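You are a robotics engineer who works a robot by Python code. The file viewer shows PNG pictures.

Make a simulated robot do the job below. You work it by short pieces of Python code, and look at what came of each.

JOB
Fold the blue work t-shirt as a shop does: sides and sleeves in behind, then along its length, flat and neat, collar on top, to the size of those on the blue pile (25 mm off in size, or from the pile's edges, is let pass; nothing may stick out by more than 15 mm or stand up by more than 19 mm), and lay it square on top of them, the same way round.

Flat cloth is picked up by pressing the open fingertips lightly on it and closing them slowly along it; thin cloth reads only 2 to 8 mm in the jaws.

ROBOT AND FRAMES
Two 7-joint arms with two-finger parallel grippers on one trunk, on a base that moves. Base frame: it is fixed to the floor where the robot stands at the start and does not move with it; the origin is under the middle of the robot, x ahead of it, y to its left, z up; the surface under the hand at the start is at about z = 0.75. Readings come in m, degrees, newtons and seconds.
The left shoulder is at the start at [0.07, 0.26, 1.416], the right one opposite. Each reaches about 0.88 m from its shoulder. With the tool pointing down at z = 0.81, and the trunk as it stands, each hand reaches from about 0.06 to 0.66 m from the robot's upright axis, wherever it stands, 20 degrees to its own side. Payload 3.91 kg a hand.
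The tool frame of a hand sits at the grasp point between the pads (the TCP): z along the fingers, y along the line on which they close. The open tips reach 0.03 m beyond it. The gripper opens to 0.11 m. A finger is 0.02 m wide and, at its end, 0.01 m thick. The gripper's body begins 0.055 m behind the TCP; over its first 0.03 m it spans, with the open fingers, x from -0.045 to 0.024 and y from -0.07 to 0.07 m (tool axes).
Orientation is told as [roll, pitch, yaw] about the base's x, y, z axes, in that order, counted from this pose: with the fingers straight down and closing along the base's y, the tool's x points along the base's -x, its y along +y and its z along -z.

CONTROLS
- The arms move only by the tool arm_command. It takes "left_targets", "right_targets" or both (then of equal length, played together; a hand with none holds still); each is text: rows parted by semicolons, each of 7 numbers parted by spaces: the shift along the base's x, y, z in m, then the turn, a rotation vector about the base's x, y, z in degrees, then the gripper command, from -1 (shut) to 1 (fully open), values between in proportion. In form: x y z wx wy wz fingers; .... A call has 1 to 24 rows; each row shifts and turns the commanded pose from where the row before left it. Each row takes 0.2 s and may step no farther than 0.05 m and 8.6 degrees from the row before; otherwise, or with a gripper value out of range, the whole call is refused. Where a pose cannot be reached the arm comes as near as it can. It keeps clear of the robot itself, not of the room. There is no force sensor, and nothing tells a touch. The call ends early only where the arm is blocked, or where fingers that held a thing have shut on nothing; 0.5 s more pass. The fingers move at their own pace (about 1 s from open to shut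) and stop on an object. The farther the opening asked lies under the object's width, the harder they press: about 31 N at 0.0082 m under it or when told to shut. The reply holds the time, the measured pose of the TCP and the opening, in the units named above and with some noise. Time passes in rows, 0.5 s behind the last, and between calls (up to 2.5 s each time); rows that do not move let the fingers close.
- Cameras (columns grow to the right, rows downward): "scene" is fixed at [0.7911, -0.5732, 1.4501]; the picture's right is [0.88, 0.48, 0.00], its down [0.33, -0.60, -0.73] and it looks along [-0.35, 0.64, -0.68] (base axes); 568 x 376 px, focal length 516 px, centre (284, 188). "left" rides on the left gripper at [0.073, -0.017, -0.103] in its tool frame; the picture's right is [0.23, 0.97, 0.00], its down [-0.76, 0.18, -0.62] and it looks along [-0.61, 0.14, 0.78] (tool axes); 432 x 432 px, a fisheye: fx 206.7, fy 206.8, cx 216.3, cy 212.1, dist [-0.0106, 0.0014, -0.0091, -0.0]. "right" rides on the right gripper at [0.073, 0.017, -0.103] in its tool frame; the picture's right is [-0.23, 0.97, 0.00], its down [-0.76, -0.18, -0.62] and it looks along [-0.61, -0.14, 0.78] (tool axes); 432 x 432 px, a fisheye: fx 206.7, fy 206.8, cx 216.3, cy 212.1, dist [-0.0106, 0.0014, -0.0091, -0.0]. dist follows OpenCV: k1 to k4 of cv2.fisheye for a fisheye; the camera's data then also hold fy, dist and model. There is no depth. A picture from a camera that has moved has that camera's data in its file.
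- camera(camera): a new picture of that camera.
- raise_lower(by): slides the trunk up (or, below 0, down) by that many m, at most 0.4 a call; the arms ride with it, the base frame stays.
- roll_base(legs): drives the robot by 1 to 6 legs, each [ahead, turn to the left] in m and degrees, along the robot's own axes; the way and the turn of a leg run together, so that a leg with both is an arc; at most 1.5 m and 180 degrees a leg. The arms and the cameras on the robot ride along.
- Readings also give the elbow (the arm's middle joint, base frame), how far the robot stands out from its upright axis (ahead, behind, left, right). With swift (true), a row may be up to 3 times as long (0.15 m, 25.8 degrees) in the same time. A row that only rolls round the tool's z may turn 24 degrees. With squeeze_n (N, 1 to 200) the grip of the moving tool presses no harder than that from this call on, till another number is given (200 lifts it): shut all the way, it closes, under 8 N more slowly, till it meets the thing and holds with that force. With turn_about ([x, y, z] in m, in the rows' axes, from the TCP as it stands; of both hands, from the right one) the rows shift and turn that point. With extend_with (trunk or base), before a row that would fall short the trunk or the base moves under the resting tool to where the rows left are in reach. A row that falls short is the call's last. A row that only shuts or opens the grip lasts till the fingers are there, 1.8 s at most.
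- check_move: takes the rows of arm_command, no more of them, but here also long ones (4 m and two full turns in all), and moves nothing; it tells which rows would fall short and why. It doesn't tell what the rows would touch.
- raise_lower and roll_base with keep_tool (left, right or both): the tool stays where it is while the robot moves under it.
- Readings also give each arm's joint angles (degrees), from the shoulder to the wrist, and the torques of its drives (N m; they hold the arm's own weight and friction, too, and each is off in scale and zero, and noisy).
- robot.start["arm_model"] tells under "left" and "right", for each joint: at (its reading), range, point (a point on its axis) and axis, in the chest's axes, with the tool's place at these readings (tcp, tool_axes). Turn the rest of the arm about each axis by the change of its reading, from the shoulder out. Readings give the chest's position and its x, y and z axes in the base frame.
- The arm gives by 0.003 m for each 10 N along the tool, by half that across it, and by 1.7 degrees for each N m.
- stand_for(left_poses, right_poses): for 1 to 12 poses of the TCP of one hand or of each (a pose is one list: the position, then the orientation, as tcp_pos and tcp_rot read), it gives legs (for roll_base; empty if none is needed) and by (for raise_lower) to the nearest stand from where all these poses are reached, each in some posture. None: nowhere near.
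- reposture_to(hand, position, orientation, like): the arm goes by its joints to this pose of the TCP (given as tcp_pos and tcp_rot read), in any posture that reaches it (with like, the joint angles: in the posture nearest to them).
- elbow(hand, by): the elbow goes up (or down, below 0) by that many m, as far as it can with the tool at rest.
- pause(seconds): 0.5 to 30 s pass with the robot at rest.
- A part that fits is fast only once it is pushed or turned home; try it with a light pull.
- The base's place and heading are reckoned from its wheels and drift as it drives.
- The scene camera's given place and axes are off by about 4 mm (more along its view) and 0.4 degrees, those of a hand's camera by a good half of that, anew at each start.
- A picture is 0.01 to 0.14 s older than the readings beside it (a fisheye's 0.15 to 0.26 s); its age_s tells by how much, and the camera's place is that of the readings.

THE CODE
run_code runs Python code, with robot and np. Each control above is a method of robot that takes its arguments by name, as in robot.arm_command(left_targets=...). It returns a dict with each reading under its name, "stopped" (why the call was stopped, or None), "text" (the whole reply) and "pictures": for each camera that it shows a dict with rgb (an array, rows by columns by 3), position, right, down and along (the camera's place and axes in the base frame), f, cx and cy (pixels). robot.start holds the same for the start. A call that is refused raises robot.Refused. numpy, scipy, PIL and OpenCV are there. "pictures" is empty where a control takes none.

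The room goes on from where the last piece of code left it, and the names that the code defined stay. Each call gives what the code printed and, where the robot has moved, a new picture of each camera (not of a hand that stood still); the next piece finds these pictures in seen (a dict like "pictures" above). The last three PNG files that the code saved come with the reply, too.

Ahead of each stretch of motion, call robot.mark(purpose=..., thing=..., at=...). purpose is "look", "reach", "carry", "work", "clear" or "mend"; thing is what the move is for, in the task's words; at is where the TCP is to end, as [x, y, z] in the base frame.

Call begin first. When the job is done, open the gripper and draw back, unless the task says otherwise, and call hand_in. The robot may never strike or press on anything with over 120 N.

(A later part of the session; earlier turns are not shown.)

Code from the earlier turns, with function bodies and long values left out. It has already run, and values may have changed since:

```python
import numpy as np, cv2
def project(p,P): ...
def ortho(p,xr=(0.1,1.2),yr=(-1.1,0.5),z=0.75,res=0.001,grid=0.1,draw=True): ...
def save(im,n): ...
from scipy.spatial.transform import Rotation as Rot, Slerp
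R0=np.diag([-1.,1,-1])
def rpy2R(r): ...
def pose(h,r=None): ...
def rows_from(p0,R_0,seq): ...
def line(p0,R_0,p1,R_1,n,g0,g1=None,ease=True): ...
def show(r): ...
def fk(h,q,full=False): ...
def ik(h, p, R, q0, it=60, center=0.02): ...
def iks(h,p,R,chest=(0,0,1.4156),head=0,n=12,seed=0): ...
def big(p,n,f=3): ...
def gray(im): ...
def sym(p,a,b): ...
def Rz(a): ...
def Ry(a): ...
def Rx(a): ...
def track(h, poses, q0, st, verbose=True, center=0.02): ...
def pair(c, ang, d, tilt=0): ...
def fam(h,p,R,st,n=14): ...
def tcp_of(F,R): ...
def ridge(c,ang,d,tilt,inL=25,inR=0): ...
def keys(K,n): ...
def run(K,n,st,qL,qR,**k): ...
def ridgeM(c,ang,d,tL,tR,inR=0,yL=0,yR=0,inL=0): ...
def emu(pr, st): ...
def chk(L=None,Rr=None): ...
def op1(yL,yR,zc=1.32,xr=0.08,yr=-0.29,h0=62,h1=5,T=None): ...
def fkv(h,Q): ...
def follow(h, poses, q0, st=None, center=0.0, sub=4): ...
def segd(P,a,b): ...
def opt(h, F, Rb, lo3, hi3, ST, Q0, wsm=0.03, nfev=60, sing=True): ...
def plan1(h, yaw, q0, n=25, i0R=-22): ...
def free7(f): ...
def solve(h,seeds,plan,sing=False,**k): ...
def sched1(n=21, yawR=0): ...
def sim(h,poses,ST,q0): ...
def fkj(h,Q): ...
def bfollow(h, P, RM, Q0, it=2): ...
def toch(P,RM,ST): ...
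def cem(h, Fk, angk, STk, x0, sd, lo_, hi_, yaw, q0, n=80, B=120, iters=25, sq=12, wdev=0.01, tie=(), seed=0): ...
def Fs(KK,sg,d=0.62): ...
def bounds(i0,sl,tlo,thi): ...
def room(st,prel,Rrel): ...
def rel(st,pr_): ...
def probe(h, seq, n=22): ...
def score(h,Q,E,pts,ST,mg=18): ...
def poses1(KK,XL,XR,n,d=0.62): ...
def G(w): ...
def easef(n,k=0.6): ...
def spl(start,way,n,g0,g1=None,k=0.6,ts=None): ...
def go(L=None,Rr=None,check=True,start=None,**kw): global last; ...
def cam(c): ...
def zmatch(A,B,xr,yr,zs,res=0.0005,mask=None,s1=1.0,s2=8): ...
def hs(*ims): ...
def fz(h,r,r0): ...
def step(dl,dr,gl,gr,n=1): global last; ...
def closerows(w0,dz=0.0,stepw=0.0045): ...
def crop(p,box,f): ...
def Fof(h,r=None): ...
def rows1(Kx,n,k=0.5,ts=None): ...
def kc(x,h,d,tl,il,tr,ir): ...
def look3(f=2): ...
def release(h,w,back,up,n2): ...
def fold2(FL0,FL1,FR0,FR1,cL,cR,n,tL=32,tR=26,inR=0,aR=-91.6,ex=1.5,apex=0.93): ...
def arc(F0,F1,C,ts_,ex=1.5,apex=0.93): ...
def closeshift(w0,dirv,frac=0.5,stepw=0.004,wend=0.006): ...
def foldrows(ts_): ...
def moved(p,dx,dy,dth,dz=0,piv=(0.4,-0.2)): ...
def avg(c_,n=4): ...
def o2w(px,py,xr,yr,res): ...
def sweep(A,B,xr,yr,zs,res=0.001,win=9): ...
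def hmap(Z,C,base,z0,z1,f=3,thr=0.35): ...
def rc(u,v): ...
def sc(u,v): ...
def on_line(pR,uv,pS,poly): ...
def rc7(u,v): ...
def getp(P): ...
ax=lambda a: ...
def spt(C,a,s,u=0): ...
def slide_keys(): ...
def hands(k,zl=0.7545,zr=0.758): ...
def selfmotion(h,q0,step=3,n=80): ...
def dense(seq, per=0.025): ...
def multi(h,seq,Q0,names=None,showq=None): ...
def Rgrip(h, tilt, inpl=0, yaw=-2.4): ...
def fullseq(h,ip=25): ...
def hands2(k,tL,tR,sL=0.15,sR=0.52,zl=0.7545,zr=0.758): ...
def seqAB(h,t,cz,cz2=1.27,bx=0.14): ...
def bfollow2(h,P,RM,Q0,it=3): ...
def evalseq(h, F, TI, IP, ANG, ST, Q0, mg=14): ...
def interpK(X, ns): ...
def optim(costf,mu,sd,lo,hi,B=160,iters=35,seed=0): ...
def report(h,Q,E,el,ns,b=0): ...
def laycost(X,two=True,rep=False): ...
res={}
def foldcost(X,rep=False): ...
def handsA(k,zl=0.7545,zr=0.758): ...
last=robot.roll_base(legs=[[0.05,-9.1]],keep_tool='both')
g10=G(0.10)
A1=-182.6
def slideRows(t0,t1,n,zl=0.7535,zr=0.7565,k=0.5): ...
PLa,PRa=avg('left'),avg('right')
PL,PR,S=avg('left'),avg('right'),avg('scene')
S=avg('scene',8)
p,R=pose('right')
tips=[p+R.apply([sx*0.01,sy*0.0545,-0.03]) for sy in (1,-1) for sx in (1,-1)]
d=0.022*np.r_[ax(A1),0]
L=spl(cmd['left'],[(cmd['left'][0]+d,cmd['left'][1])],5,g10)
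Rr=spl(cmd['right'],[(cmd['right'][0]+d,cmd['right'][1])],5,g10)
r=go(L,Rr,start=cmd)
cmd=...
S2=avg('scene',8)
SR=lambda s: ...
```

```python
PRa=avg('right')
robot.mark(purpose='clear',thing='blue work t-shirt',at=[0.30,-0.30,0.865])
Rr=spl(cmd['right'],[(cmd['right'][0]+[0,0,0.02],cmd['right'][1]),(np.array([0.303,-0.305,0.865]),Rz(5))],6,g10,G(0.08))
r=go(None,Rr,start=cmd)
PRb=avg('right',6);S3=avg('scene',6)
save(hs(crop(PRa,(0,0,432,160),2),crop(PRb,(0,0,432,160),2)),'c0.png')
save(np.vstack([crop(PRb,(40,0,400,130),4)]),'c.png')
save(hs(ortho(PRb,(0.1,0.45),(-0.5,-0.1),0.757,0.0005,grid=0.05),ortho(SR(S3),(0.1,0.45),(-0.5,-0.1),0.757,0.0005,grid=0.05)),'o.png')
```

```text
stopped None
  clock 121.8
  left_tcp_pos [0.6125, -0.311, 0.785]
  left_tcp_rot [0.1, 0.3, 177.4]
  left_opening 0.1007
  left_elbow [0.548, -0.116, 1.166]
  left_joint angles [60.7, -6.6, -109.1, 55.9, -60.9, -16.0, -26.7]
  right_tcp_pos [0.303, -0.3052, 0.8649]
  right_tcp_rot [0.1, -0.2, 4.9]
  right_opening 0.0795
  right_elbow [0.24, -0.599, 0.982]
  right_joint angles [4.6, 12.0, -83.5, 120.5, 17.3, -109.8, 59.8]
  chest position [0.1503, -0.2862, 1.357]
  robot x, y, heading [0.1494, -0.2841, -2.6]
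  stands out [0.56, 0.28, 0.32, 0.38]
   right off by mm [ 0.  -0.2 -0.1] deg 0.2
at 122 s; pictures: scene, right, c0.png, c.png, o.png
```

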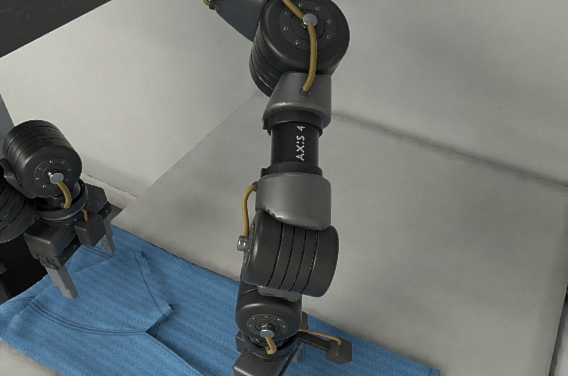

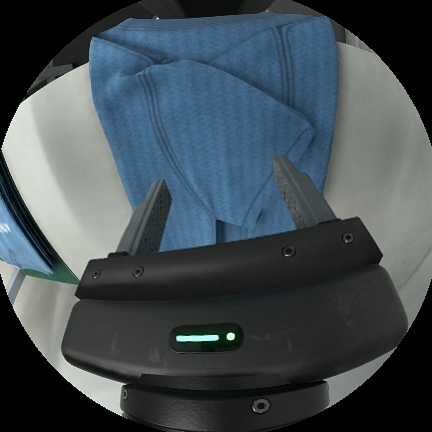

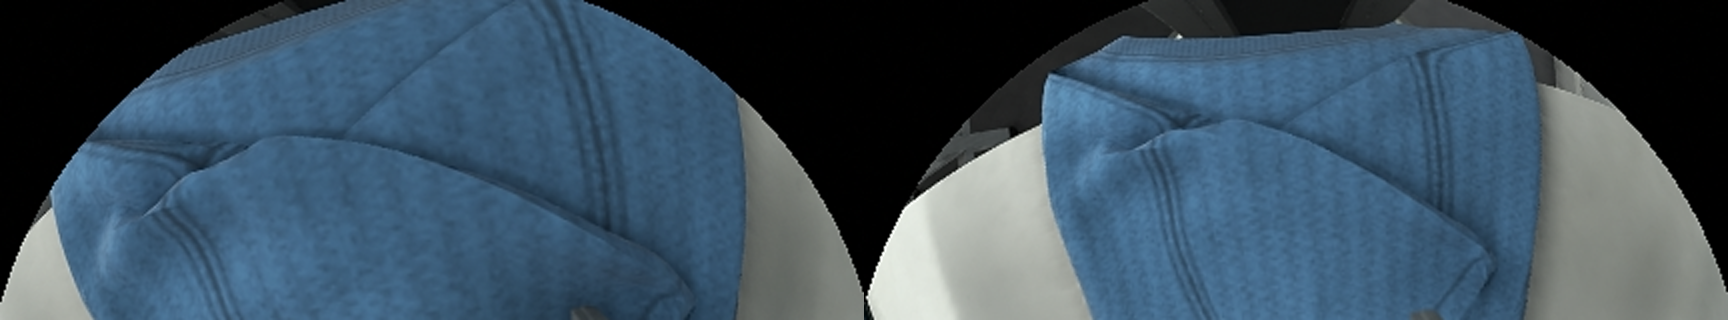

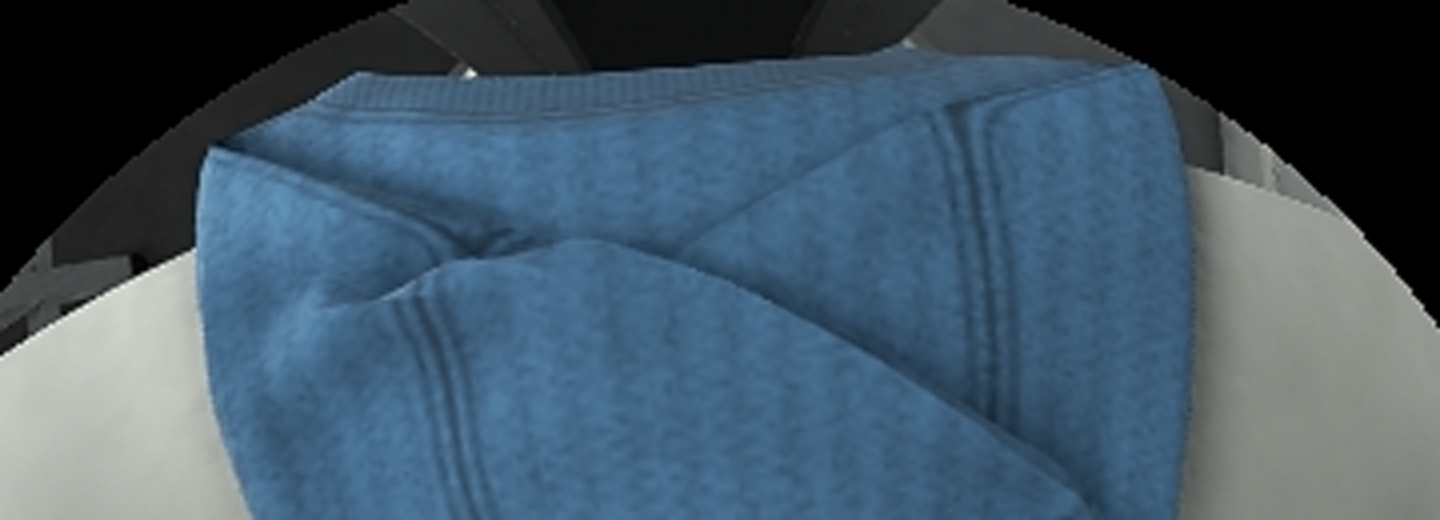

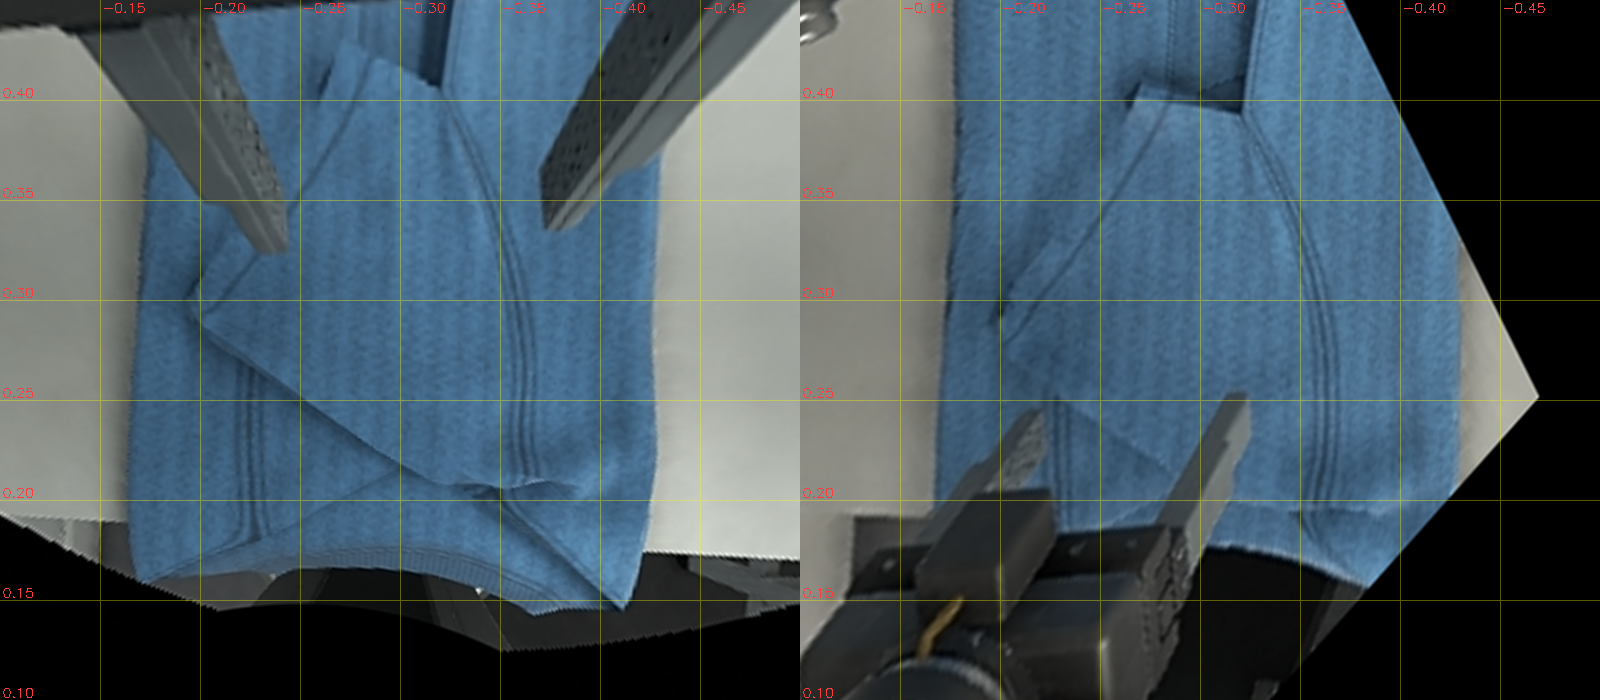

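```python
def foldcost2(X,rep=False,full=True):
    B=len(X);c1,dist,turn,c2,xp,turn2=X[:,:6].T;o=np.ones(B)
    S1=np.stack([0.15*o,-0.286*o,-2.6*o,c1],1);hm=np.radians(-2.6+turn/2)
    S2=np.stack([0.15-dist*np.cos(hm),-0.286-dist*np.sin(hm),-2.6+turn,c1],1);S3=S2.copy();S3[:,3]=c2
    ns=[8,10,3,8,8,8,6];ST=interpK(np.array([S1,S1,S2,S3,S3,S3,S3,S3]),ns);tot=300*(c2-c1)**2+200*np.maximum(0,0.30-dist)
    for i,h in enumerate(('left','right')):
        v=X[:,6+14*i:20+14*i];sg=1-2*i;yy=lambda x:-0.293-(x-0.152)*0.042+sg*0.11
        zp=0.753+0.92*(0.762-xp)
        F=interpK(np.array([np.stack([x*o,yy(x)*o,z*o],1) for x,z in ((0.762,0.753),(xp,zp),(xp,zp),(xp,zp),(0.46,1.04),(0.31,0.91),(0.175,0.772),(0.175,0.755))]),ns)
        TI=interpK(np.array([-3*o,v[:,0],v[:,0],v[:,0],v[:,1],v[:,2],v[:,3],90*o]),ns);IP=interpK(np.array([0*o,v[:,5],v[:,5],v[:,5],v[:,5],v[:,6],v[:,6],v[:,4]]),ns)
        c,Q,E,el=evalseq(h,F,TI,IP,np.full_like(TI,-2.6),ST,v[:,7:]);tot=tot+c+0.1*(v[:,5]**2+v[:,6]**2)+0.02*np.maximum(0,(42,34)[i]-v[:,4])**2+0.05*np.maximum(0,v[:,0]-45)**2+0.05*np.maximum(0,60-v[:,3])**2+0.05*np.maximum(0,v[:,1]-65)**2
        if rep: print(h,'tilts',v[0,:4].round(),'inplane',v[0,4:7].round(),'cost',c.round(1));report(h,Q,E,el,ns)
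    if rep: print('stands',S1[0].round(3),S3[0].round(3),'xp',xp)
    return tot
for nm,qL,qR in (('dd',[50,-8,-15,35,-20,-78,-50],[50,-8,-15,35,-20,-78,-50]),('ud',[70,-5,-110,40,-60,0,50],[50,-8,-15,35,-20,-78,-50])):
    mu=np.r_[1.25,0.34,-5,1.35,0.66,0,[45,70,75,75,20,0,0],qL,[45,70,75,75,15,0,0],qR]
    sd_=np.r_[0.02,0.04,5,0.05,0.03,0.01,[10,10,8,8,10,3,3],[10]*7,[10,10,8,8,10,3,3],[10]*7]
    lo_=np.r_[1.15,0.2,-30,1.15,0.5,-1,[10,10,30,40,0,-12,-12],[-200]*7,[10,10,30,40,0,-12,-12],[-200]*7];hi_=np.r_[1.43,0.5,10,1.43,0.72,1,[70,95,95,88,60,12,12],[200]*7,[70,95,95,88,45,12,12],[200]*7]
    rf=optim(foldcost2,mu,sd_,lo_,hi_,iters=45);print(nm,rf[0]);foldcost2(rf[1][None],True);res['f'+nm]=rf
```

```text
dd 324.26910992443817
left tilts [45. 85. 76. 70.] inplane [ 9. 12.  4.] cost [51.9]
   l 0 [ 41  -8  -6  48 -36 -93 -44] m 14 e 0 el [ 0.5 -0.1  1. ]
   l 1 [  3   5 -15 132 -66 -84 -10] m 10 e 2 el [ 0.28 -0.01  0.89]
   l 2 [ 53  11 -44  58 -30 -43 -21] m 11 e 2 el [0.21 0.02 1.06]
   l 3 [ 51   7 -50  41 -18 -29 -28] m 29 e 0 el [ 0.2  -0.01  1.14]
   l 4 [ 32  25 -74 100  50 -34 -62] m 29 e 1 el [0.1  0.11 1.06]
   l 5 [ 12  19 -79 100  71 -28 -78] m 12 e 0 el [-0.02  0.08  1.  ]
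   l 6 [ -2  15 -84  79  73 -14 -62] m 10 e 0 el [-0.11  0.06  0.99]
   l 7 [ -3   0 -77  34  80  19 -36] m 3 e 0 el [-0.12 -0.04  0.98]
right tilts [62. 71. 70. 72.] inplane [19.  4.  3.] cost [188.6]
   r 0 [ 43  -7  -6  45 -36 -91 -45] m 15 e 0 el [ 0.49 -0.51  1.01]
   r 1 [  42   24  -83  125  -53 -112   46] m 2 e 3 el [ 0.44 -0.68  1.  ]
   r 2 [  83   -1 -135   54  -24  -39   61] m 2 e 0 el [ 0.23 -0.53  1.2 ]
   r 3 [  68   -8 -140   28  -14  -30   56] m 7 e 0 el [ 0.2  -0.48  1.2 ]
   r 4 [  82   14 -117   99  -42  -83   67] m 7 e 0 el [ 0.22 -0.62  1.29]
   r 5 [  65   10 -129  104  -38 -104   77] m 11 e 0 el [ 0.19 -0.59  1.18]
   r 6 [  44   -2 -146   83  -34 -112   91] m 0 e 0 el [ 0.11 -0.52  1.07]
   r 7 [  29  -10 -143   48  -26 -116   89] m -1 e 0 el [ 0.02 -0.46  1.02]
stands [ 0.15  -0.286 -2.6    1.266] [-0.194 -0.267 -3.755  1.359] xp [0.61068459]
ud 306.65959772489106
left tilts [35. 65. 61. 53.] inplane [1. 1. 1.] cost [187.9]
   l 0 [  77   -8 -143   38  -45   30   64] m 4 e 0 el [ 0.58 -0.12  1.18]
   l 1 [  97  -10 -136  131  -78  -48  148] m 4 e 6 el [ 0.6  -0.13  1.31]
   l 2 [  89    3 -132   50  -37   -5   63] m 5 e 2 el [ 0.26 -0.06  1.26]
   l 3 [  79   -2 -135   35  -31   -2   59] m 11 e 0 el [ 0.25 -0.08  1.27]
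   l 4 [  90   13 -125  102  -54  -73   89] m 11 e 0 el [0.27 0.01 1.34]
   l 5 [  57   18 -107  106  -70  -98   89] m 12 e 0 el [0.2  0.04 1.15]
   l 6 [  45    7 -126   93  -65 -100  105] m 13 e 0 el [ 0.14 -0.02  1.08]
   l 7 [  29   -9 -148   47  -50 -116  114] m -2 e 0 el [ 0.03 -0.1   1.02]
right tilts [55. 60. 52. 55.] inplane [32.  1.  5.] cost [71.8]
   r 0 [ 43  -7  -9  40 -32 -86 -47] m 16 e 0 el [ 0.49 -0.51  1.04]
   r 1 [  31   25  -68  130  -55 -107   33] m 8 e 3 el [ 0.4  -0.69  0.99]
   r 2 [  78    1 -115   47  -23  -31   38] m 8 e 1 el [ 0.19 -0.55  1.2 ]
   r 3 [  67   -7 -119   24  -15  -22   33] m 15 e 0 el [ 0.17 -0.49  1.21]
   r 4 [  81   17 -107   94  -37  -65   50] m 15 e 1 el [ 0.18 -0.65  1.3 ]
   r 5 [  61   17 -105  104  -47  -84   58] m 30 e 0 el [ 0.13 -0.64  1.18]
   r 6 [  53    2 -140   92  -33  -94   80] m 7 e 0 el [ 0.11 -0.55  1.12]
   r 7 [  26  -16 -140   31  -19 -108   80] m 3 e 1 el [-0.03 -0.42  1.03]
stands [ 0.15  -0.286 -2.6    1.287] [-0.214 -0.255 -7.084  1.363] xp [0.59201525]
at 122 s; pictures: none, as the robot has not moved
```

```python
def foldcost3(X,rep=False):
    # played backward from the edge grip
    B=len(X);dist,turn,c2,xp=X[:,:4].T;o=np.ones(B);hm=np.radians(-2.6+turn/2)
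    S3=np.stack([0.15-dist*np.cos(hm),-0.286-dist*np.sin(hm),-2.6+turn,c2],1)
    ns=[8,8,8,10];ST=interpK(np.array([S3]*5),ns);tot=200*(c2-1.26)**2+200*np.maximum(0,0.30-dist)
    for i,h in enumerate(('left','right')):
        v=X[:,4+14*i:18+14*i];sg=1-2*i;yy=lambda x:-0.293-(x-0.152)*0.042+sg*0.11
        zp=0.753+0.92*(0.762-xp)
        F=interpK(np.array([np.stack([x*o,yy(x)*o,z*o],1) for x,z in ((0.175,0.755),(0.175,0.772),(0.31,0.91),(0.46,1.04),(xp,zp))]),ns)
        TI=interpK(np.array([90*o,v[:,3],v[:,2],v[:,1],v[:,0]]),ns);IP=interpK(np.array([v[:,4],v[:,6],v[:,6],v[:,5],v[:,5]]),ns)
        c,Q,E,el=evalseq(h,F,TI,IP,np.full_like(TI,-2.6),ST,v[:,7:]);tot=tot+c+0.1*(v[:,5]**2+v[:,6]**2)+0.05*np.maximum(0,(42,34)[i]-v[:,4])**2+0.05*np.maximum(0,v[:,0]-45)**2+0.05*np.maximum(0,60-v[:,3])**2+0.05*np.maximum(0,v[:,1]-65)**2
        if rep: print(h,'tilts',v[0,:4].round(),'inplane',v[0,4:7].round(),'cost',c.round(1));report(h,Q,E,el,ns)
    if rep: print('stands',S3[0].round(3),'xp',xp)
    return tot
qn=[-20,10,-30,90,20,20,-85]
mu=np.r_[0.34,-8,1.28,0.62,[45,65,70,70,30,0,0],qn,[45,65,70,70,25,0,0],qn]
sd_=np.r_[0.04,5,0.04,0.03,[10,10,8,8,10,3,3],[10]*7,[10,10,8,8,10,3,3],[10]*7]
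lo_=np.r_[0.2,-30,1.15,0.5,[10,10,30,40,0,-12,-12],[-200]*7,[10,10,30,40,0,-12,-12],[-200]*7];hi_=np.r_[0.5,10,1.43,0.72,[70,95,95,88,60,12,12],[200]*7,[70,95,95,88,45,12,12],[200]*7]
rf=optim(foldcost3,mu,sd_,lo_,hi_,iters=45);print(rf[0]);foldcost3(rf[1][None],True);res['f3']=rf
```

```text
13.396416574598538
left tilts [44. 66. 80. 75.] inplane [42.  1. -0.] cost [3.1]
   l 0 [  3  34 -73  86  43  19 -57] m 40 e 0 el [-0.09  0.18  0.93]
   l 1 [ -8  10 -63  97  70 -11 -86] m 13 e 0 el [-0.18  0.05  0.89]
   l 2 [  8  10 -55 109  68 -27 -99] m 13 e 0 el [-0.07  0.03  0.89]
   l 3 [  35    3  -38  102   66  -66 -114] m 16 e 0 el [ 0.09 -0.04  0.97]
   l 4 [  45   -3  -27   81   58  -82 -115] m 18 e 0 el [ 0.13 -0.08  1.01]
right tilts [46. 67. 82. 84.] inplane [23. -1. -1.] cost [3.7]
   r 0 [ -3 -10 -51  61  70  17 -72] m 12 e 0 el [-0.23 -0.41  0.89]
   r 1 [ -3  13 -61  89  52  -1 -77] m 12 e 0 el [-0.26 -0.56  0.89]
   r 2 [ 13  10 -55 101  46 -27 -86] m 31 e 0 el [-0.15 -0.56  0.9 ]
   r 3 [ 39  -1 -37  90  21 -62 -79] m 22 e 0 el [ 0.01 -0.53  0.98]
   r 4 [ 48 -10 -22  69   8 -72 -80] m 12 e 0 el [ 0.06 -0.48  1.04]
stands [ -0.264  -0.237 -10.787   1.263] xp [0.5]
at 122 s; pictures: none, as the robot has not moved
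```

```python
for nm,qL,qR,c1 in (('ii',[44,-14,-5,40,25,-85,-100],[44,-14,-5,40,25,-85,-100],1.26),('ii2',[46,-12,0,30,30,-80,-105],[46,-12,0,30,30,-80,-105],1.29)):
    mu=np.r_[c1,0.36,-8,1.29,0.62,0,[45,66,78,75,30,0,0],qL,[45,66,78,75,20,0,0],qR]
    sd_=np.r_[0.02,0.04,5,0.04,0.03,0.01,[10,10,8,8,10,4,3],[7]*7,[10,10,8,8,10,4,3],[7]*7]
    lo_=np.r_[1.15,0.2,-30,1.15,0.5,-1,[10,10,30,40,0,-12,-12],[-200]*7,[10,10,30,40,0,-12,-12],[-200]*7];hi_=np.r_[1.43,0.5,10,1.43,0.72,1,[70,95,95,88,60,12,12],[200]*7,[70,95,95,88,45,12,12],[200]*7]
    rf=optim(foldcost2,mu,sd_,lo_,hi_,iters=50);print(nm,rf[0]);foldcost2(rf[1][None],True);res['f'+nm]=rf
```

```text
ii 40.00989533671814
left tilts [33. 67. 87. 76.] inplane [45.  5.  2.] cost [11.7]
   l 0 [ 38 -11 -13  51   8 -93 -82] m 12 e 0 el [ 0.48 -0.12  1.  ]
   l 1 [  15   18  -48  130    6 -101  -45] m 12 e 0 el [0.35 0.06 0.93]
   l 2 [ 46  -7  -9  57   6 -70 -82] m 14 e 0 el [ 0.19 -0.09  1.04]
   l 3 [ 45  -8  -9  50   5 -62 -82] m 15 e 0 el [ 0.19 -0.09  1.08]
   l 4 [ 27  12 -50 111  55 -63 -94] m 15 e 0 el [0.1  0.03 1.  ]
   l 5 [  3  14 -67 100  69 -10 -85] m 15 e 0 el [-0.06  0.05  0.95]
   l 6 [-11  11 -70  84  71  -2 -73] m 13 e 0 el [-0.15  0.04  0.95]
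   l 7 [  2  29 -82  71  50  31 -51] m 13 e 0 el [-0.06  0.14  0.98]
right tilts [37. 66. 95. 88.] inplane [11. -5. -1.] cost [11.9]
   r 0 [ 39 -10 -11  49   2 -92 -78] m 13 e 0 el [ 0.47 -0.49  1.01]
   r 1 [ 14  19 -44 130  -3 -97 -40] m 13 e 1 el [ 0.31 -0.66  0.93]
   r 2 [ 51  -9 -14  45  -2 -60 -75] m 13 e 0 el [ 0.17 -0.49  1.07]
   r 3 [ 52 -10 -14  35  -2 -50 -75] m 13 e 0 el [ 0.17 -0.49  1.12]
   r 4 [ 27   9 -44 106  33 -62 -82] m 13 e 1 el [ 0.04 -0.58  1.  ]
   r 5 [  3  12 -62  91  58   2 -79] m 25 e 0 el [-0.12 -0.58  0.95]
   r 6 [-11   8 -62  71  64  18 -66] m 20 e 0 el [-0.21 -0.55  0.95]
   r 7 [-10  -6 -52  53  71  27 -59] m 12 e 0 el [-0.19 -0.46  0.95]
stands [ 0.15  -0.286 -2.6    1.276] [-0.19  -0.261 -5.829  1.323] xp [0.60557681]
ii2 40.515688125141324
left tilts [34. 68. 82. 81.] inplane [40.  5.  1.] cost [11.4]
   l 0 [ 38 -11 -13  52  11 -94 -84] m 12 e 0 el [ 0.48 -0.12  1.  ]
   l 1 [  18   20  -52  130    9 -100  -44] m 12 e 0 el [0.36 0.07 0.93]
   l 2 [ 43  -8 -10  63   9 -72 -86] m 13 e 0 el [ 0.19 -0.09  1.02]
   l 3 [ 41  -8  -8  57   8 -64 -85] m 14 e 0 el [ 0.18 -0.09  1.06]
   l 4 [  23   10  -49  114   58  -60 -101] m 14 e 0 el [0.09 0.02 0.98]
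   l 5 [ -1  13 -64 107  67 -15 -92] m 17 e 0 el [-0.06  0.05  0.95]
   l 6 [-14   9 -67  79  71   9 -70] m 13 e 0 el [-0.16  0.03  0.95]
   l 7 [ -2  27 -78  73  50  30 -55] m 13 e 0 el [-0.07  0.14  0.97]
right tilts [38. 68. 84. 88.] inplane [10. -4. -1.] cost [11.2]
   r 0 [ 39 -10 -11  49   5 -92 -80] m 12 e 0 el [ 0.47 -0.49  1.01]
   r 1 [ 17  22 -49 130   1 -97 -38] m 12 e 1 el [ 0.33 -0.67  0.94]
   r 2 [ 47  -9 -14  53   0 -63 -77] m 13 e 0 el [ 0.17 -0.49  1.04]
   r 3 [ 47  -9 -14  45   1 -55 -77] m 13 e 0 el [ 0.17 -0.49  1.09]
   r 4 [ 25   9 -45 109  40 -59 -88] m 13 e 0 el [ 0.04 -0.58  0.99]
   r 5 [  0  14 -60 103  56 -13 -87] m 27 e 0 el [-0.12 -0.59  0.95]
   r 6 [-13   8 -61  73  63  20 -67] m 21 e 0 el [-0.21 -0.55  0.95]
   r 7 [-13  -5 -52  55  70  29 -60] m 13 e 0 el [-0.19 -0.46  0.95]
stands [ 0.15  -0.286 -2.6    1.274] [-0.176 -0.262 -5.787  1.321] xp [0.60525083]
at 122 s; pictures: none, as the robot has not moved
```

```python
def roomfk(h,q,st):
    t,Rt,pts,axs=fk(h,q,True);H=Rz(st[2]);c=np.array([st[0],st[1],st[3]])
    return H.apply(t)+c,H*Rot.from_matrix(Rt@R0),H.apply(pts)+c
def toCh(p,R,st):
    H=Rz(st[2]);return H.inv().apply(np.asarray(p)-[st[0],st[1],st[3]]),H.inv()*R
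stD=[0.1503,-0.2862,-2.6,1.357];stP=[0.1503,-0.2862,-2.6,1.275]
hov={'left':(np.array([0.775,-0.208,0.905]),Rgrip('left',0,0,-2.6)),'right':(np.array([0.766,-0.428,0.905]),Rgrip('right',0,0,-2.6))}
likes={}
for h in hov:
    q,e,a,pts=ik(h,*toCh(*hov[h],stD),[40,-11,-13,48,8,-92,-82],center=0);likes[h]=q;print(h,q.round(),e)
    q0=np.array(last[h+'_joint angles'])
    if h=='left':
        q0=follow(h,[(np.array([0.64,-0.285,0.87]),Rz(-170))],q0,stD)[0][0];print(q0.round())
    for t in np.linspace(0,1,7):
        p,R,pts=roomfk(h,q0+(q-q0)*t,stD);print('   ',p.round(3),R.apply([0,0,-1]).round(2),'el',pts[3].round(2),(q0+(q-q0)*t).round()[4:])
    sim(h,[hov[h],(hov[h][0]+[0.01,0,-0.12],hov[h][1]*Rot.identity()),(hov[h][0]+[0.01,0,-0.122],Rgrip(h,-5,0,-2.6))],[stD,stP,stP],q)
```

```text
left [ 38. -10. -15.  59.   9. -98. -82.] 2.6945789820192466e-16
[  68.    1. -100.   69.  -72.  -17.   -9.]
    [ 0.64  -0.285  0.87 ] [ 0. -0. -1.] el [ 0.58 -0.07  1.21] [-72. -17.  -9.]
    [ 0.69 -0.39  0.91] [ 0.22 -0.3  -0.93] el [ 0.57 -0.08  1.19] [-59. -30. -21.]
    [ 0.754 -0.434  0.966] [ 0.45 -0.4  -0.8 ] el [ 0.55 -0.09  1.17] [-45. -44. -33.]
    [ 0.815 -0.412  1.004] [ 0.61 -0.3  -0.74] el [ 0.54 -0.1   1.14] [-32. -58. -46.]
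    [ 0.848 -0.345  1.002] [ 0.6 -0.1 -0.8] el [ 0.52 -0.11  1.12] [-18. -71. -58.]
    [ 0.835 -0.266  0.961] [ 0.38  0.04 -0.93] el [ 0.5  -0.11  1.1 ] [ -4. -85. -70.]
    [ 0.775 -0.208  0.905] [ 0.  0. -1.] el [ 0.48 -0.11  1.08] [  9. -98. -82.]
l [ 0.78 -0.21  0.9 ] -2 [ 38 -10 -15  59   9 -98 -82] err 0 margin 13 el [ 0.48 -0.11  1.08] rel [ 0.32  0.19 -0.27]
l [ 0.78 -0.21  0.78] -2 [ 40 -11 -12  48   9 -89 -82] err 0 margin 12 el [ 0.49 -0.12  1.01] rel [ 0.33  0.18 -0.26]
l [ 0.78 -0.21  0.78] -2 [ 45 -12 -10  39   8 -89 -82] err 0 margin 11 el [ 0.51 -0.12  1.03] rel [ 0.35  0.18 -0.24]
right [ 38.  -9. -14.  60.   9. -98. -82.] 1.3597399555105182e-16
    [ 0.302 -0.306  0.865] [ 0.  0. -1.] el [ 0.24 -0.6   0.98] [  17. -110.   60.]
    [ 0.421 -0.313  0.853] [ 0.11 -0.07 -0.99] el [ 0.28 -0.58  0.99] [  16. -108.   36.]
    [ 0.529 -0.335  0.858] [ 0.16 -0.14 -0.98] el [ 0.32 -0.56  1.  ] [  15. -106.   12.]
    [ 0.619 -0.365  0.871] [ 0.16 -0.17 -0.97] el [ 0.36 -0.54  1.01] [  13. -104.  -11.]
    [ 0.687 -0.397  0.886] [ 0.12 -0.16 -0.98] el [ 0.4  -0.52  1.03] [  12. -102.  -35.]
    [ 0.735 -0.42   0.898] [ 0.07 -0.1  -0.99] el [ 0.43 -0.51  1.05] [  10. -100.  -59.]
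    [ 0.766 -0.428  0.905] [-0.  0. -1.] el [ 0.46 -0.49  1.08] [  9. -98. -82.]
r [ 0.77 -0.43  0.9 ] -2 [ 38  -9 -14  60   9 -98 -82] err 0 margin 14 el [ 0.46 -0.49  1.08] rel [ 0.32 -0.19 -0.28]
r [ 0.78 -0.43  0.78] -2 [ 40 -10 -12  48   8 -89 -83] err 0 margin 13 el [ 0.47 -0.49  1.01] rel [ 0.33 -0.19 -0.26]
r [ 0.78 -0.43  0.78] -2 [ 44 -11  -9  39   7 -89 -83] err 0 margin 12 el [ 0.49 -0.48  1.03] rel [ 0.35 -0.18 -0.24]
at 122 s; pictures: none, as the robot has not moved
```

```python
def pinchpose(h,z=0.783,t=-5):
    R=Rgrip(h,t,0,-2.6);return (np.array([0.783 if h=='left' else 0.773,-0.208 if h=='left' else -0.428,z]),R)
for h in ('left','right'):
  for tl,ip in ((15,0),(15,10),(25,0),(25,10),(15,-10)):
    sg=1 if h=='left' else -1
    Rh=Rgrip(h,tl,ip*sg,-2.6);ph=hov[h][0]+[-0.02,0,0]
    p0,R_0=pose(h)
    way=[(p0+[0.01,0.005,0.04],R_0),(ph,Rh)] if h=='left' else [(np.array([0.50,-0.38,0.875]),Rz(35)*Ry(-15)),(ph,Rh)]
    o=follow(h,[x[:2] for x in spl((p0,R_0),way,14,0)],last[h+'_joint angles'],stD);q=o[-1][0]
    sm=selfmotion(h,q,3,90);ez=np.array([roomfk(h,x,stD)[2][3,2] for x in sm]);j=ez.argmin()
    qe=follow(h,[(ph-[0,0,0.082],Rh),pinchpose(h)],sm[j],stP)[-1][0];qn_=follow(h,[(ph-[0,0,0.082],Rh),pinchpose(h)],q,stP)[-1][0]
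    print(h,tl,ip,'arrive',q.round().astype(int),'ez %.3f'%roomfk(h,q,stD)[2][3,2],'lowest',sm[j].round().astype(int),'%.3f'%ez[j],j,len(sm),'-> pinch',qe.round().astype(int),' no change',qn_.round().astype(int))
```

```text
left 15 0 arrive [ 66  12 -84  68 -70 -33  48] ez 1.205 lowest [ 27  -5 -21  79   3 -92 -71] 1.035 102 122 -> pinch [ 44 -11  -9  40   0 -90 -76]  no change [  73  -11 -140   24  -56   36   51]
left 15 10 arrive [ 63  18 -80  72 -63 -28  40] ez 1.193 lowest [ 24 -11  -5  81  -6 -90 -78] 1.031 103 123 -> pinch [ 44 -11  -9  40  -2 -90 -74]  no change [  72  -14 -146   20  -50   45   57]
left 25 0 arrive [ 63  15 -85  77 -63 -45  48] ez 1.189 lowest [ 24  -1 -29  84  16 -83 -76] 1.022 95 121 -> pinch [ 44 -12 -10  40   8 -90 -83]  no change [  70  -14 -106    3  -70   10   22]
left 25 10 arrive [ 60  21 -81  81 -53 -39  38] ez 1.178 lowest [ 20  -8  -9  86  -8 -80 -74] 1.015 90 122 -> pinch [ 44 -11  -9  40  -4 -90 -72]  no change [  72  -10 -117   18  -66   18   35]
left 15 -10 arrive [ 68   5 -89  60 -77 -37  53] ez 1.215 lowest [ 56   4 -58  56 -84 -61  38] 1.157 44 45 -> pinch [ 62  -8 -24   5 -47 -63 -30]  no change [  70  -15 -119    4  -68   22   28]
right 15 0 arrive [ 27  -4 -21  79   4 -92 -73] ez 1.034 lowest [ 27  -4 -20  79   2 -92 -71] 1.034 45 135 -> pinch [ 44 -10  -9  41   0 -90 -76]  no change [ 44 -11  -9  41   2 -90 -78]
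right 15 10 arrive [ 24 -11  -5  81   3 -90 -86] ez 1.031 lowest [ 24 -11  -4  81  -4 -90 -81] 1.031 40 128 -> pinch [ 44 -10  -9  41   0 -90 -76]  no change [ 44 -11  -9  41   5 -90 -81]
right 25 0 arrive [ 23   0 -27  85   5 -84 -68] ez 1.021 lowest [ 23  -1 -28  85  16 -83 -78] 1.020 33 129 -> pinch [ 44 -11 -10  41   9 -90 -84]  no change [ 44 -10  -9  41   0 -90 -76]
right 25 10 arrive [ 19  -9  -7  87   0 -81 -84] ez 1.015 lowest [ 19  -8  -7  86 -10 -81 -73] 1.014 32 118 -> pinch [ 44 -10  -8  41  -6 -90 -71]  no change [ 44 -11  -9  41   3 -90 -79]
right 15 -10 arrive [ 31   0 -34  76   4 -95 -62] ez 1.048 lowest [ 31   0 -33  76   2 -95 -60] 1.047 43 89 -> pinch [ 44 -10  -9  41  -3 -90 -74]  no change [ 44 -10  -9  41  -1 -90 -75]
at 122 s; pictures: none, as the robot has not moved
```

```python
robot.mark(purpose='reach',thing='blue work t-shirt',at=[0.783,-0.208,0.783])
hL=(np.array([0.755,-0.208,0.905]),Rgrip('left',25,0,-2.6));hR=(np.array([0.746,-0.428,0.905]),Rgrip('right',25,0,-2.6))
p0,R_0=cmd['left']
L=spl((p0,R_0),[(p0+[0.003,0.002,0.03],R_0),(np.array([0.67,-0.25,0.875]),Rz(-140)*Ry(0)),hL],18,g10,G(0.05),ts=[0,0.2,0.55,1])
Rr=spl(pose('right'),[(np.array([0.50,-0.385,0.875]),Ry(-18)*Rz(40)),hR],18,G(0.08),G(0.05))
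print(min(np.linalg.norm(a[0]-b[0]) for a,b in zip(L,Rr)))
o=sim('left',[x[:2] for x in L[2::3]],stD,last['left_joint angles']);o=sim('right',[x[:2] for x in Rr[2::3]],stD,last['right_joint angles'])
r=go(L,Rr,start={'left':cmd['left']})
```

```text
0.19404152985817588
l [ 0.61 -0.31  0.8 ] -2 [  62   -6 -108   59  -63  -16  -25] err 0 margin 17 el [ 0.55 -0.11  1.17] rel [ 0.4   0.19 -0.18]
l [ 0.62 -0.3   0.83] -2 [  65   -3 -105   64  -67  -17  -18] err 0 margin 17 el [ 0.57 -0.09  1.19] rel [ 0.41  0.21 -0.17]
l [ 0.66 -0.26  0.87] -2 [ 66   4 -95  67 -74 -19   8] err 0 margin 10 el [ 0.58 -0.05  1.2 ] rel [ 0.42  0.26 -0.15]
l [ 0.7  -0.23  0.89] -2 [ 67   9 -90  68 -75 -23  26] err 0 margin 9 el [ 0.58 -0.02  1.21] rel [ 0.42  0.29 -0.15]
l [ 0.73 -0.22  0.9 ] -2 [ 65  14 -87  75 -69 -35  42] err 0 margin 15 el [0.58 0.01 1.2 ] rel [ 0.41  0.32 -0.15]
l [ 0.76 -0.21  0.9 ] -2 [ 64  15 -87  77 -63 -44  49] err 0 margin 21 el [0.57 0.03 1.19] rel [ 0.41  0.33 -0.16]
r [ 0.35 -0.33  0.87] -2 [   8   15  -81  122   15 -108   51] err 0 margin 7 el [ 0.26 -0.62  0.99] rel [ 0.13 -0.33 -0.37]
r [ 0.43 -0.36  0.87] -2 [  11   19  -75  121   14 -102   33] err 0 margin 13 el [ 0.28 -0.65  1.  ] rel [ 0.15 -0.36 -0.36]
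r [ 0.52 -0.39  0.88] -2 [  9  17 -57 116  14 -96  -2] err 0 margin 19 el [ 0.28 -0.64  0.99] rel [ 0.15 -0.34 -0.36]
r [ 0.61 -0.41  0.89] -2 [ 11   8 -39 106   8 -92 -32] err 0 margin 23 el [ 0.3  -0.59  0.99] rel [ 0.17 -0.29 -0.37]
r [ 0.69 -0.42  0.9 ] -2 [ 18   3 -29  94  -1 -88 -50] err 0 margin 26 el [ 0.35 -0.56  1.  ] rel [ 0.21 -0.26 -0.35]
r [ 0.75 -0.43  0.9 ] -2 [ 24   1 -26  85  -6 -84 -58] err 0 margin 24 el [ 0.39 -0.55  1.02] rel [ 0.25 -0.25 -0.33]
Traceback (most recent call last):
  File "code80", line 8, in <module>
    r=go(L,Rr,start={'left':cmd['left']})
  File "code22", line 20, in go
    last=robot.arm_command(**a,**kw);show(last)
Refused: row 7 steps farther than a row can; nothing moved
at 122 s; pictures: scene
```

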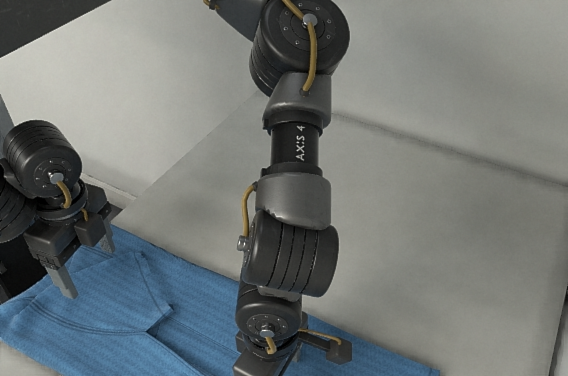

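```python
L=spl((p0,R_0),[(p0+[0.003,0.002,0.03],R_0),(np.array([0.675,-0.245,0.875]),Rz(-143)),hL],21,g10,G(0.05),k=0.4,ts=[0,0.17,0.55,1])
Rr=spl(pose('right'),[(np.array([0.50,-0.40,0.875]),Rz(35)*Ry(-15)),hR],21,G(0.08),G(0.05),k=0.6)
def mx(start,Sq):
    P=[start]+[s[:2] for s in Sq];return round(max(np.linalg.norm(b[0]-a[0]) for a,b in zip(P,P[1:])),3),round(max(np.degrees((b[1]*a[1].inv()).magnitude()) for a,b in zip(P,P[1:])),1)
print(mx((p0,R_0),L),mx(pose('right'),Rr),min(np.linalg.norm(a[0]-b[0]) for a,b in zip(L,Rr)))
print(follow('right',[x[:2] for x in Rr],last['right_joint angles'],stD)[-1][0].round())
r=go(L,Rr,start={'left':cmd['left']})
```

```text
(np.float64(0.019), np.float64(7.8)) (np.float64(0.028), np.float64(6.1)) 0.209085342014057
[ 23.  -0. -27.  85.  10. -83. -72.]
stopped None
  clock 127.0
  left_tcp_pos [0.7552, -0.2083, 0.905]
  left_tcp_rot [25.1, 0.0, -92.6]
  left_opening 0.0518
  left_elbow [0.575, 0.024, 1.204]
  left_joint angles [65.7, 15.1, -90.4, 77.6, -61.3, -42.2, 51.3]
  right_tcp_pos [0.7462, -0.4276, 0.9049]
  right_tcp_rot [-25.1, 0.1, 87.5]
  right_opening 0.0495
  right_elbow [0.385, -0.544, 1.021]
  right_joint angles [23.4, 0.2, -27.4, 85.1, 6.3, -83.5, -68.9]
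  chest position [0.1508, -0.2861, 1.3574]
  robot x, y, heading [0.1494, -0.2841, -2.6]
  stands out [0.65, 0.28, 0.4, 0.32]
   left off by mm [ 0.2 -0.3  0. ] deg 0.1
   right off by mm [ 0.2  0.4 -0.1] deg 0.2
at 127 s; pictures: scene, right, left
```

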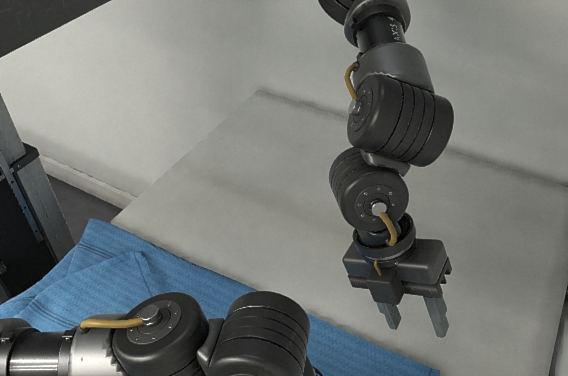

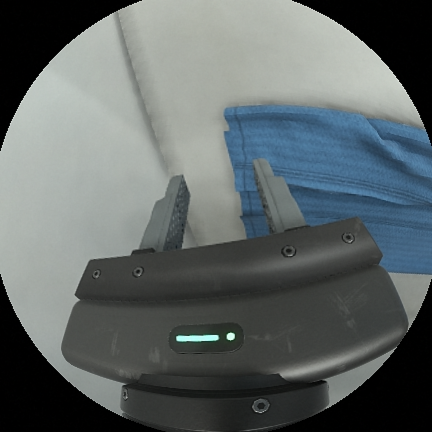

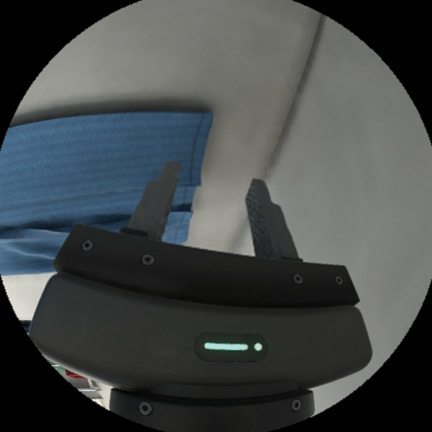

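```python
PLa,PRa=avg('left'),avg('right');Sa=avg('scene',6)
last=robot.elbow(hand='left',by=-0.185);show(last)
last=robot.raise_lower(by=-0.08);show(last)
PLb,PRb=avg('left'),avg('right')
box=((0.55,0.9),(-0.5,-0.15))
O=lambda p,z=0.756:ortho(p,*box,z,0.0005,grid=0.05)
save(np.vstack([hs(O(PLa),O(PRa)),hs(O(PLb),O(PRb))]),'o.png')
```

```text
stopped None
  clock 129.7
  left_tcp_pos [0.7544, -0.2076, 0.9047]
  left_tcp_rot [25.0, 0.0, -92.6]
  left_opening 0.0518
  left_elbow [0.415, -0.042, 1.025]
  left_joint angles [24.7, 1.5, -27.2, 84.6, -10.8, -83.5, -52.1]
  right_tcp_pos [0.746, -0.4275, 0.9048]
  right_tcp_rot [-25.1, 0.1, 87.5]
  right_opening 0.0495
  right_elbow [0.384, -0.544, 1.021]
  right_joint angles [23.4, 0.2, -27.4, 85.0, 6.3, -83.5, -68.9]
  chest position [0.1507, -0.2861, 1.3578]
  robot x, y, heading [0.1494, -0.2841, -2.6]
  stands out [0.65, 0.28, 0.33, 0.32]
stopped None
  clock 131.2
  left_tcp_pos [0.7545, -0.2087, 0.8259]
  left_tcp_rot [25.1, -0.1, -92.6]
  left_opening 0.0518
  left_elbow [0.415, -0.043, 0.945]
  left_joint angles [24.7, 1.3, -27.4, 84.7, -9.5, -83.6, -53.2]
  right_tcp_pos [0.7457, -0.4279, 0.8256]
  right_tcp_rot [-25.1, 0.1, 87.5]
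  right_opening 0.0495
  right_elbow [0.384, -0.543, 0.941]
  right_joint angles [23.3, 0.0, -27.6, 85.2, 8.2, -83.6, -70.7]
  chest position [0.1501, -0.2862, 1.277]
  robot x, y, heading [0.1494, -0.2841, -2.6]
  stands out [0.65, 0.28, 0.33, 0.32]
at 131 s; pictures: scene, right, left, o.png
```

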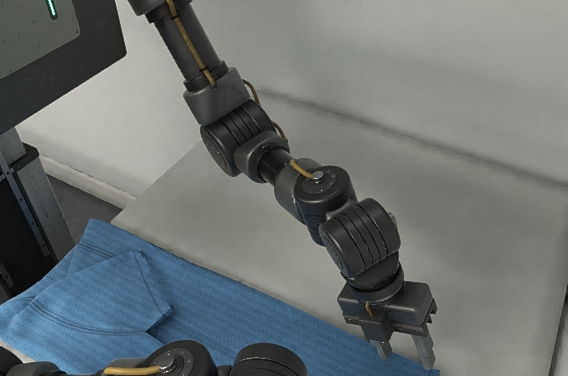

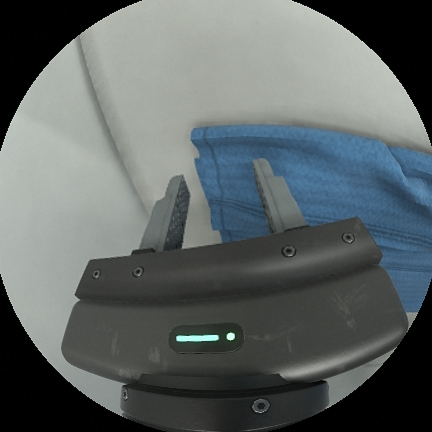

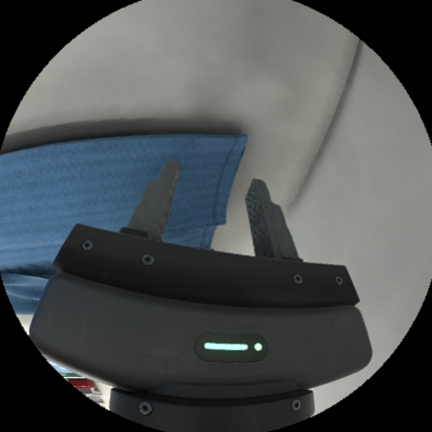

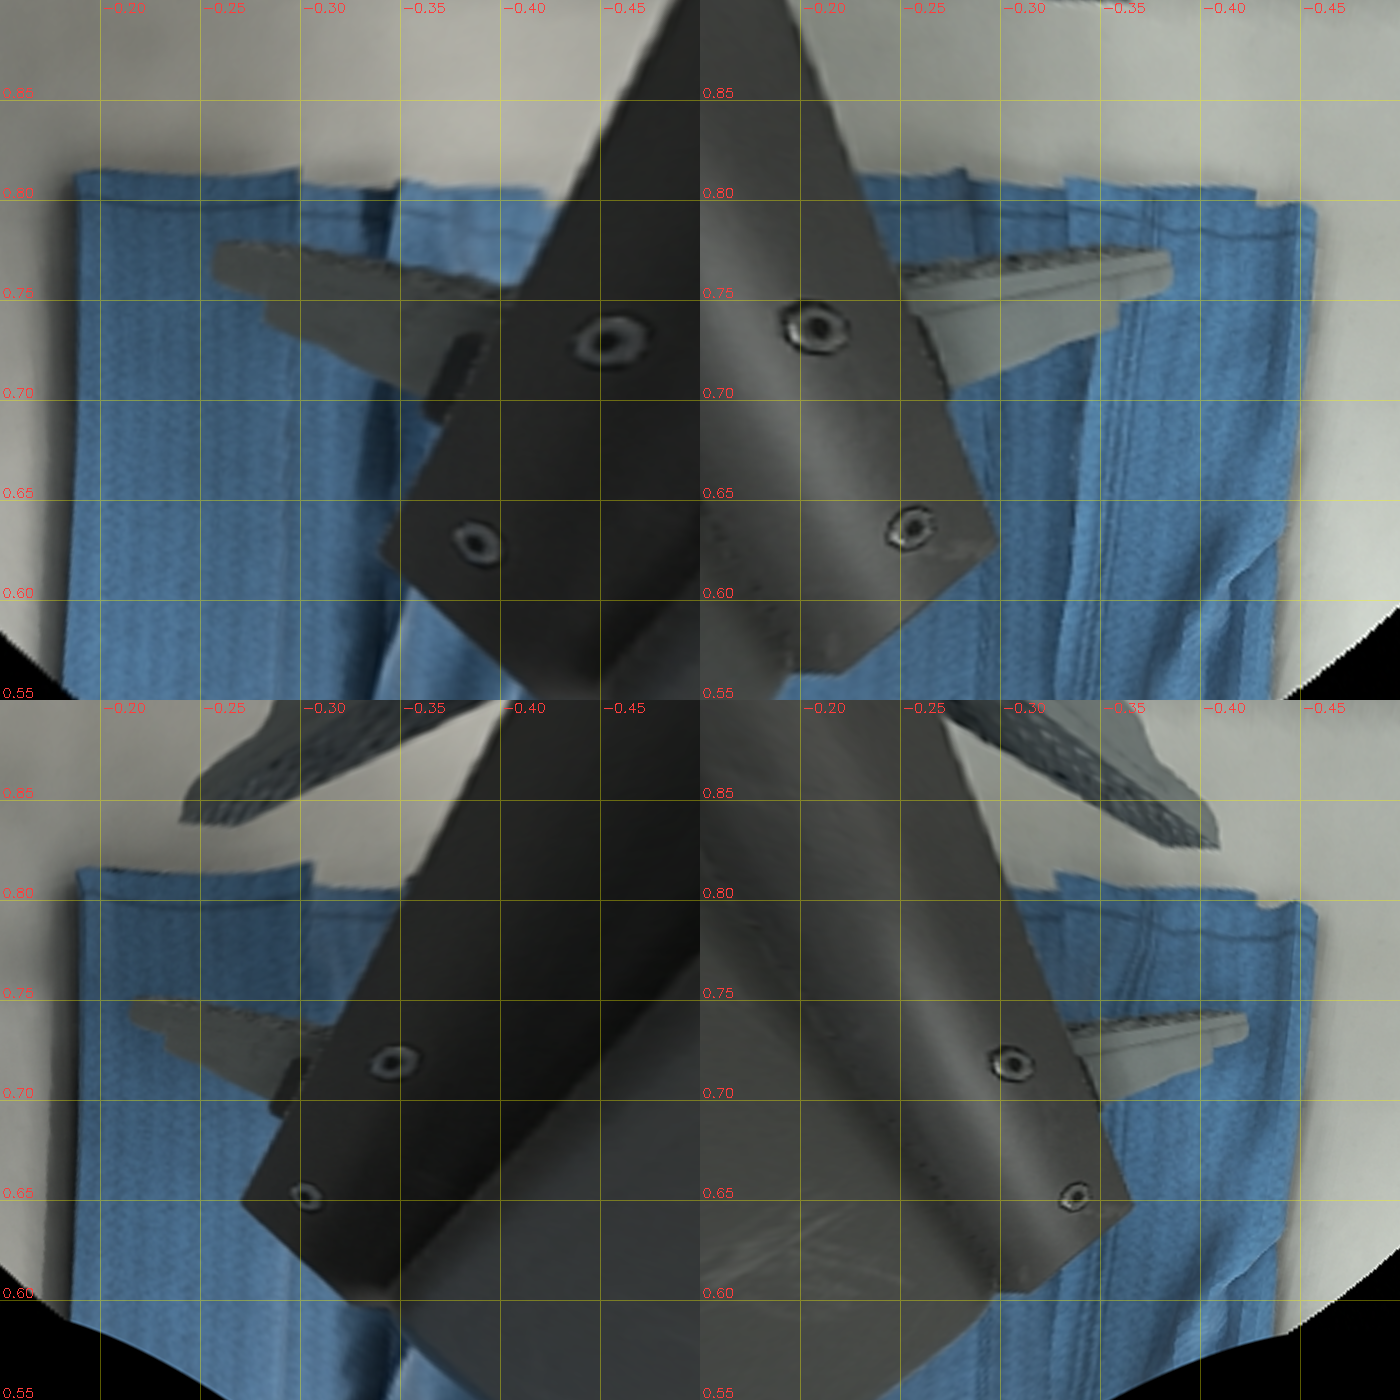

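```python
stP=[0.1502,-0.2862,-2.6,1.277]
w0=0.055;TP=-4.5
RP={h:Rgrip(h,TP,0,-2.6) for h in ('left','right')}
FP={'left':np.array([0.8135+0.005-w0/2,-0.212,0.7535]),'right':np.array([0.806+0.005-w0/2,-0.417,0.7535])}
pre={h:(tcp_of(FP[h]+[0,0,0.014],RP[h]),RP[h]) for h in FP}
for h in FP:
    for ip in (0,4,-4,8,-8):
        mid=((pose(h)[0]+pre[h][0])/2+[0,0,0.004],Rgrip(h,11,ip,-2.6))
        Sq=spl(pose(h),[mid,pre[h]],9,G(0.05),G(w0))
        print(h,ip,follow(h,[x[:2] for x in Sq]+[(tcp_of(FP[h],RP[h]),RP[h])],last[h+'_joint angles'],stP)[-1][0].round())
```

```text
left 0 [ 48. -10.  -9.  32. -11. -85. -65.]
left 4 [ 48. -10.  -9.  32. -11. -85. -65.]
left -4 [ 48. -10.  -9.  32. -11. -85. -65.]
left 8 [ 48. -10.  -9.  32. -12. -85. -65.]
left -8 [ 48. -10.  -9.  32. -11. -85. -65.]
right 0 [ 48. -12.  -9.  32.   2. -85. -78.]
right 4 [ 48. -12.  -9.  32.   2. -85. -78.]
right -4 [ 48. -12.  -9.  32.   2. -85. -78.]
right 8 [ 48. -12.  -9.  32.   2. -85. -78.]
right -8 [ 48. -12.  -9.  32.   2. -85. -77.]
at 131 s; pictures: none, as the robot has not moved
```

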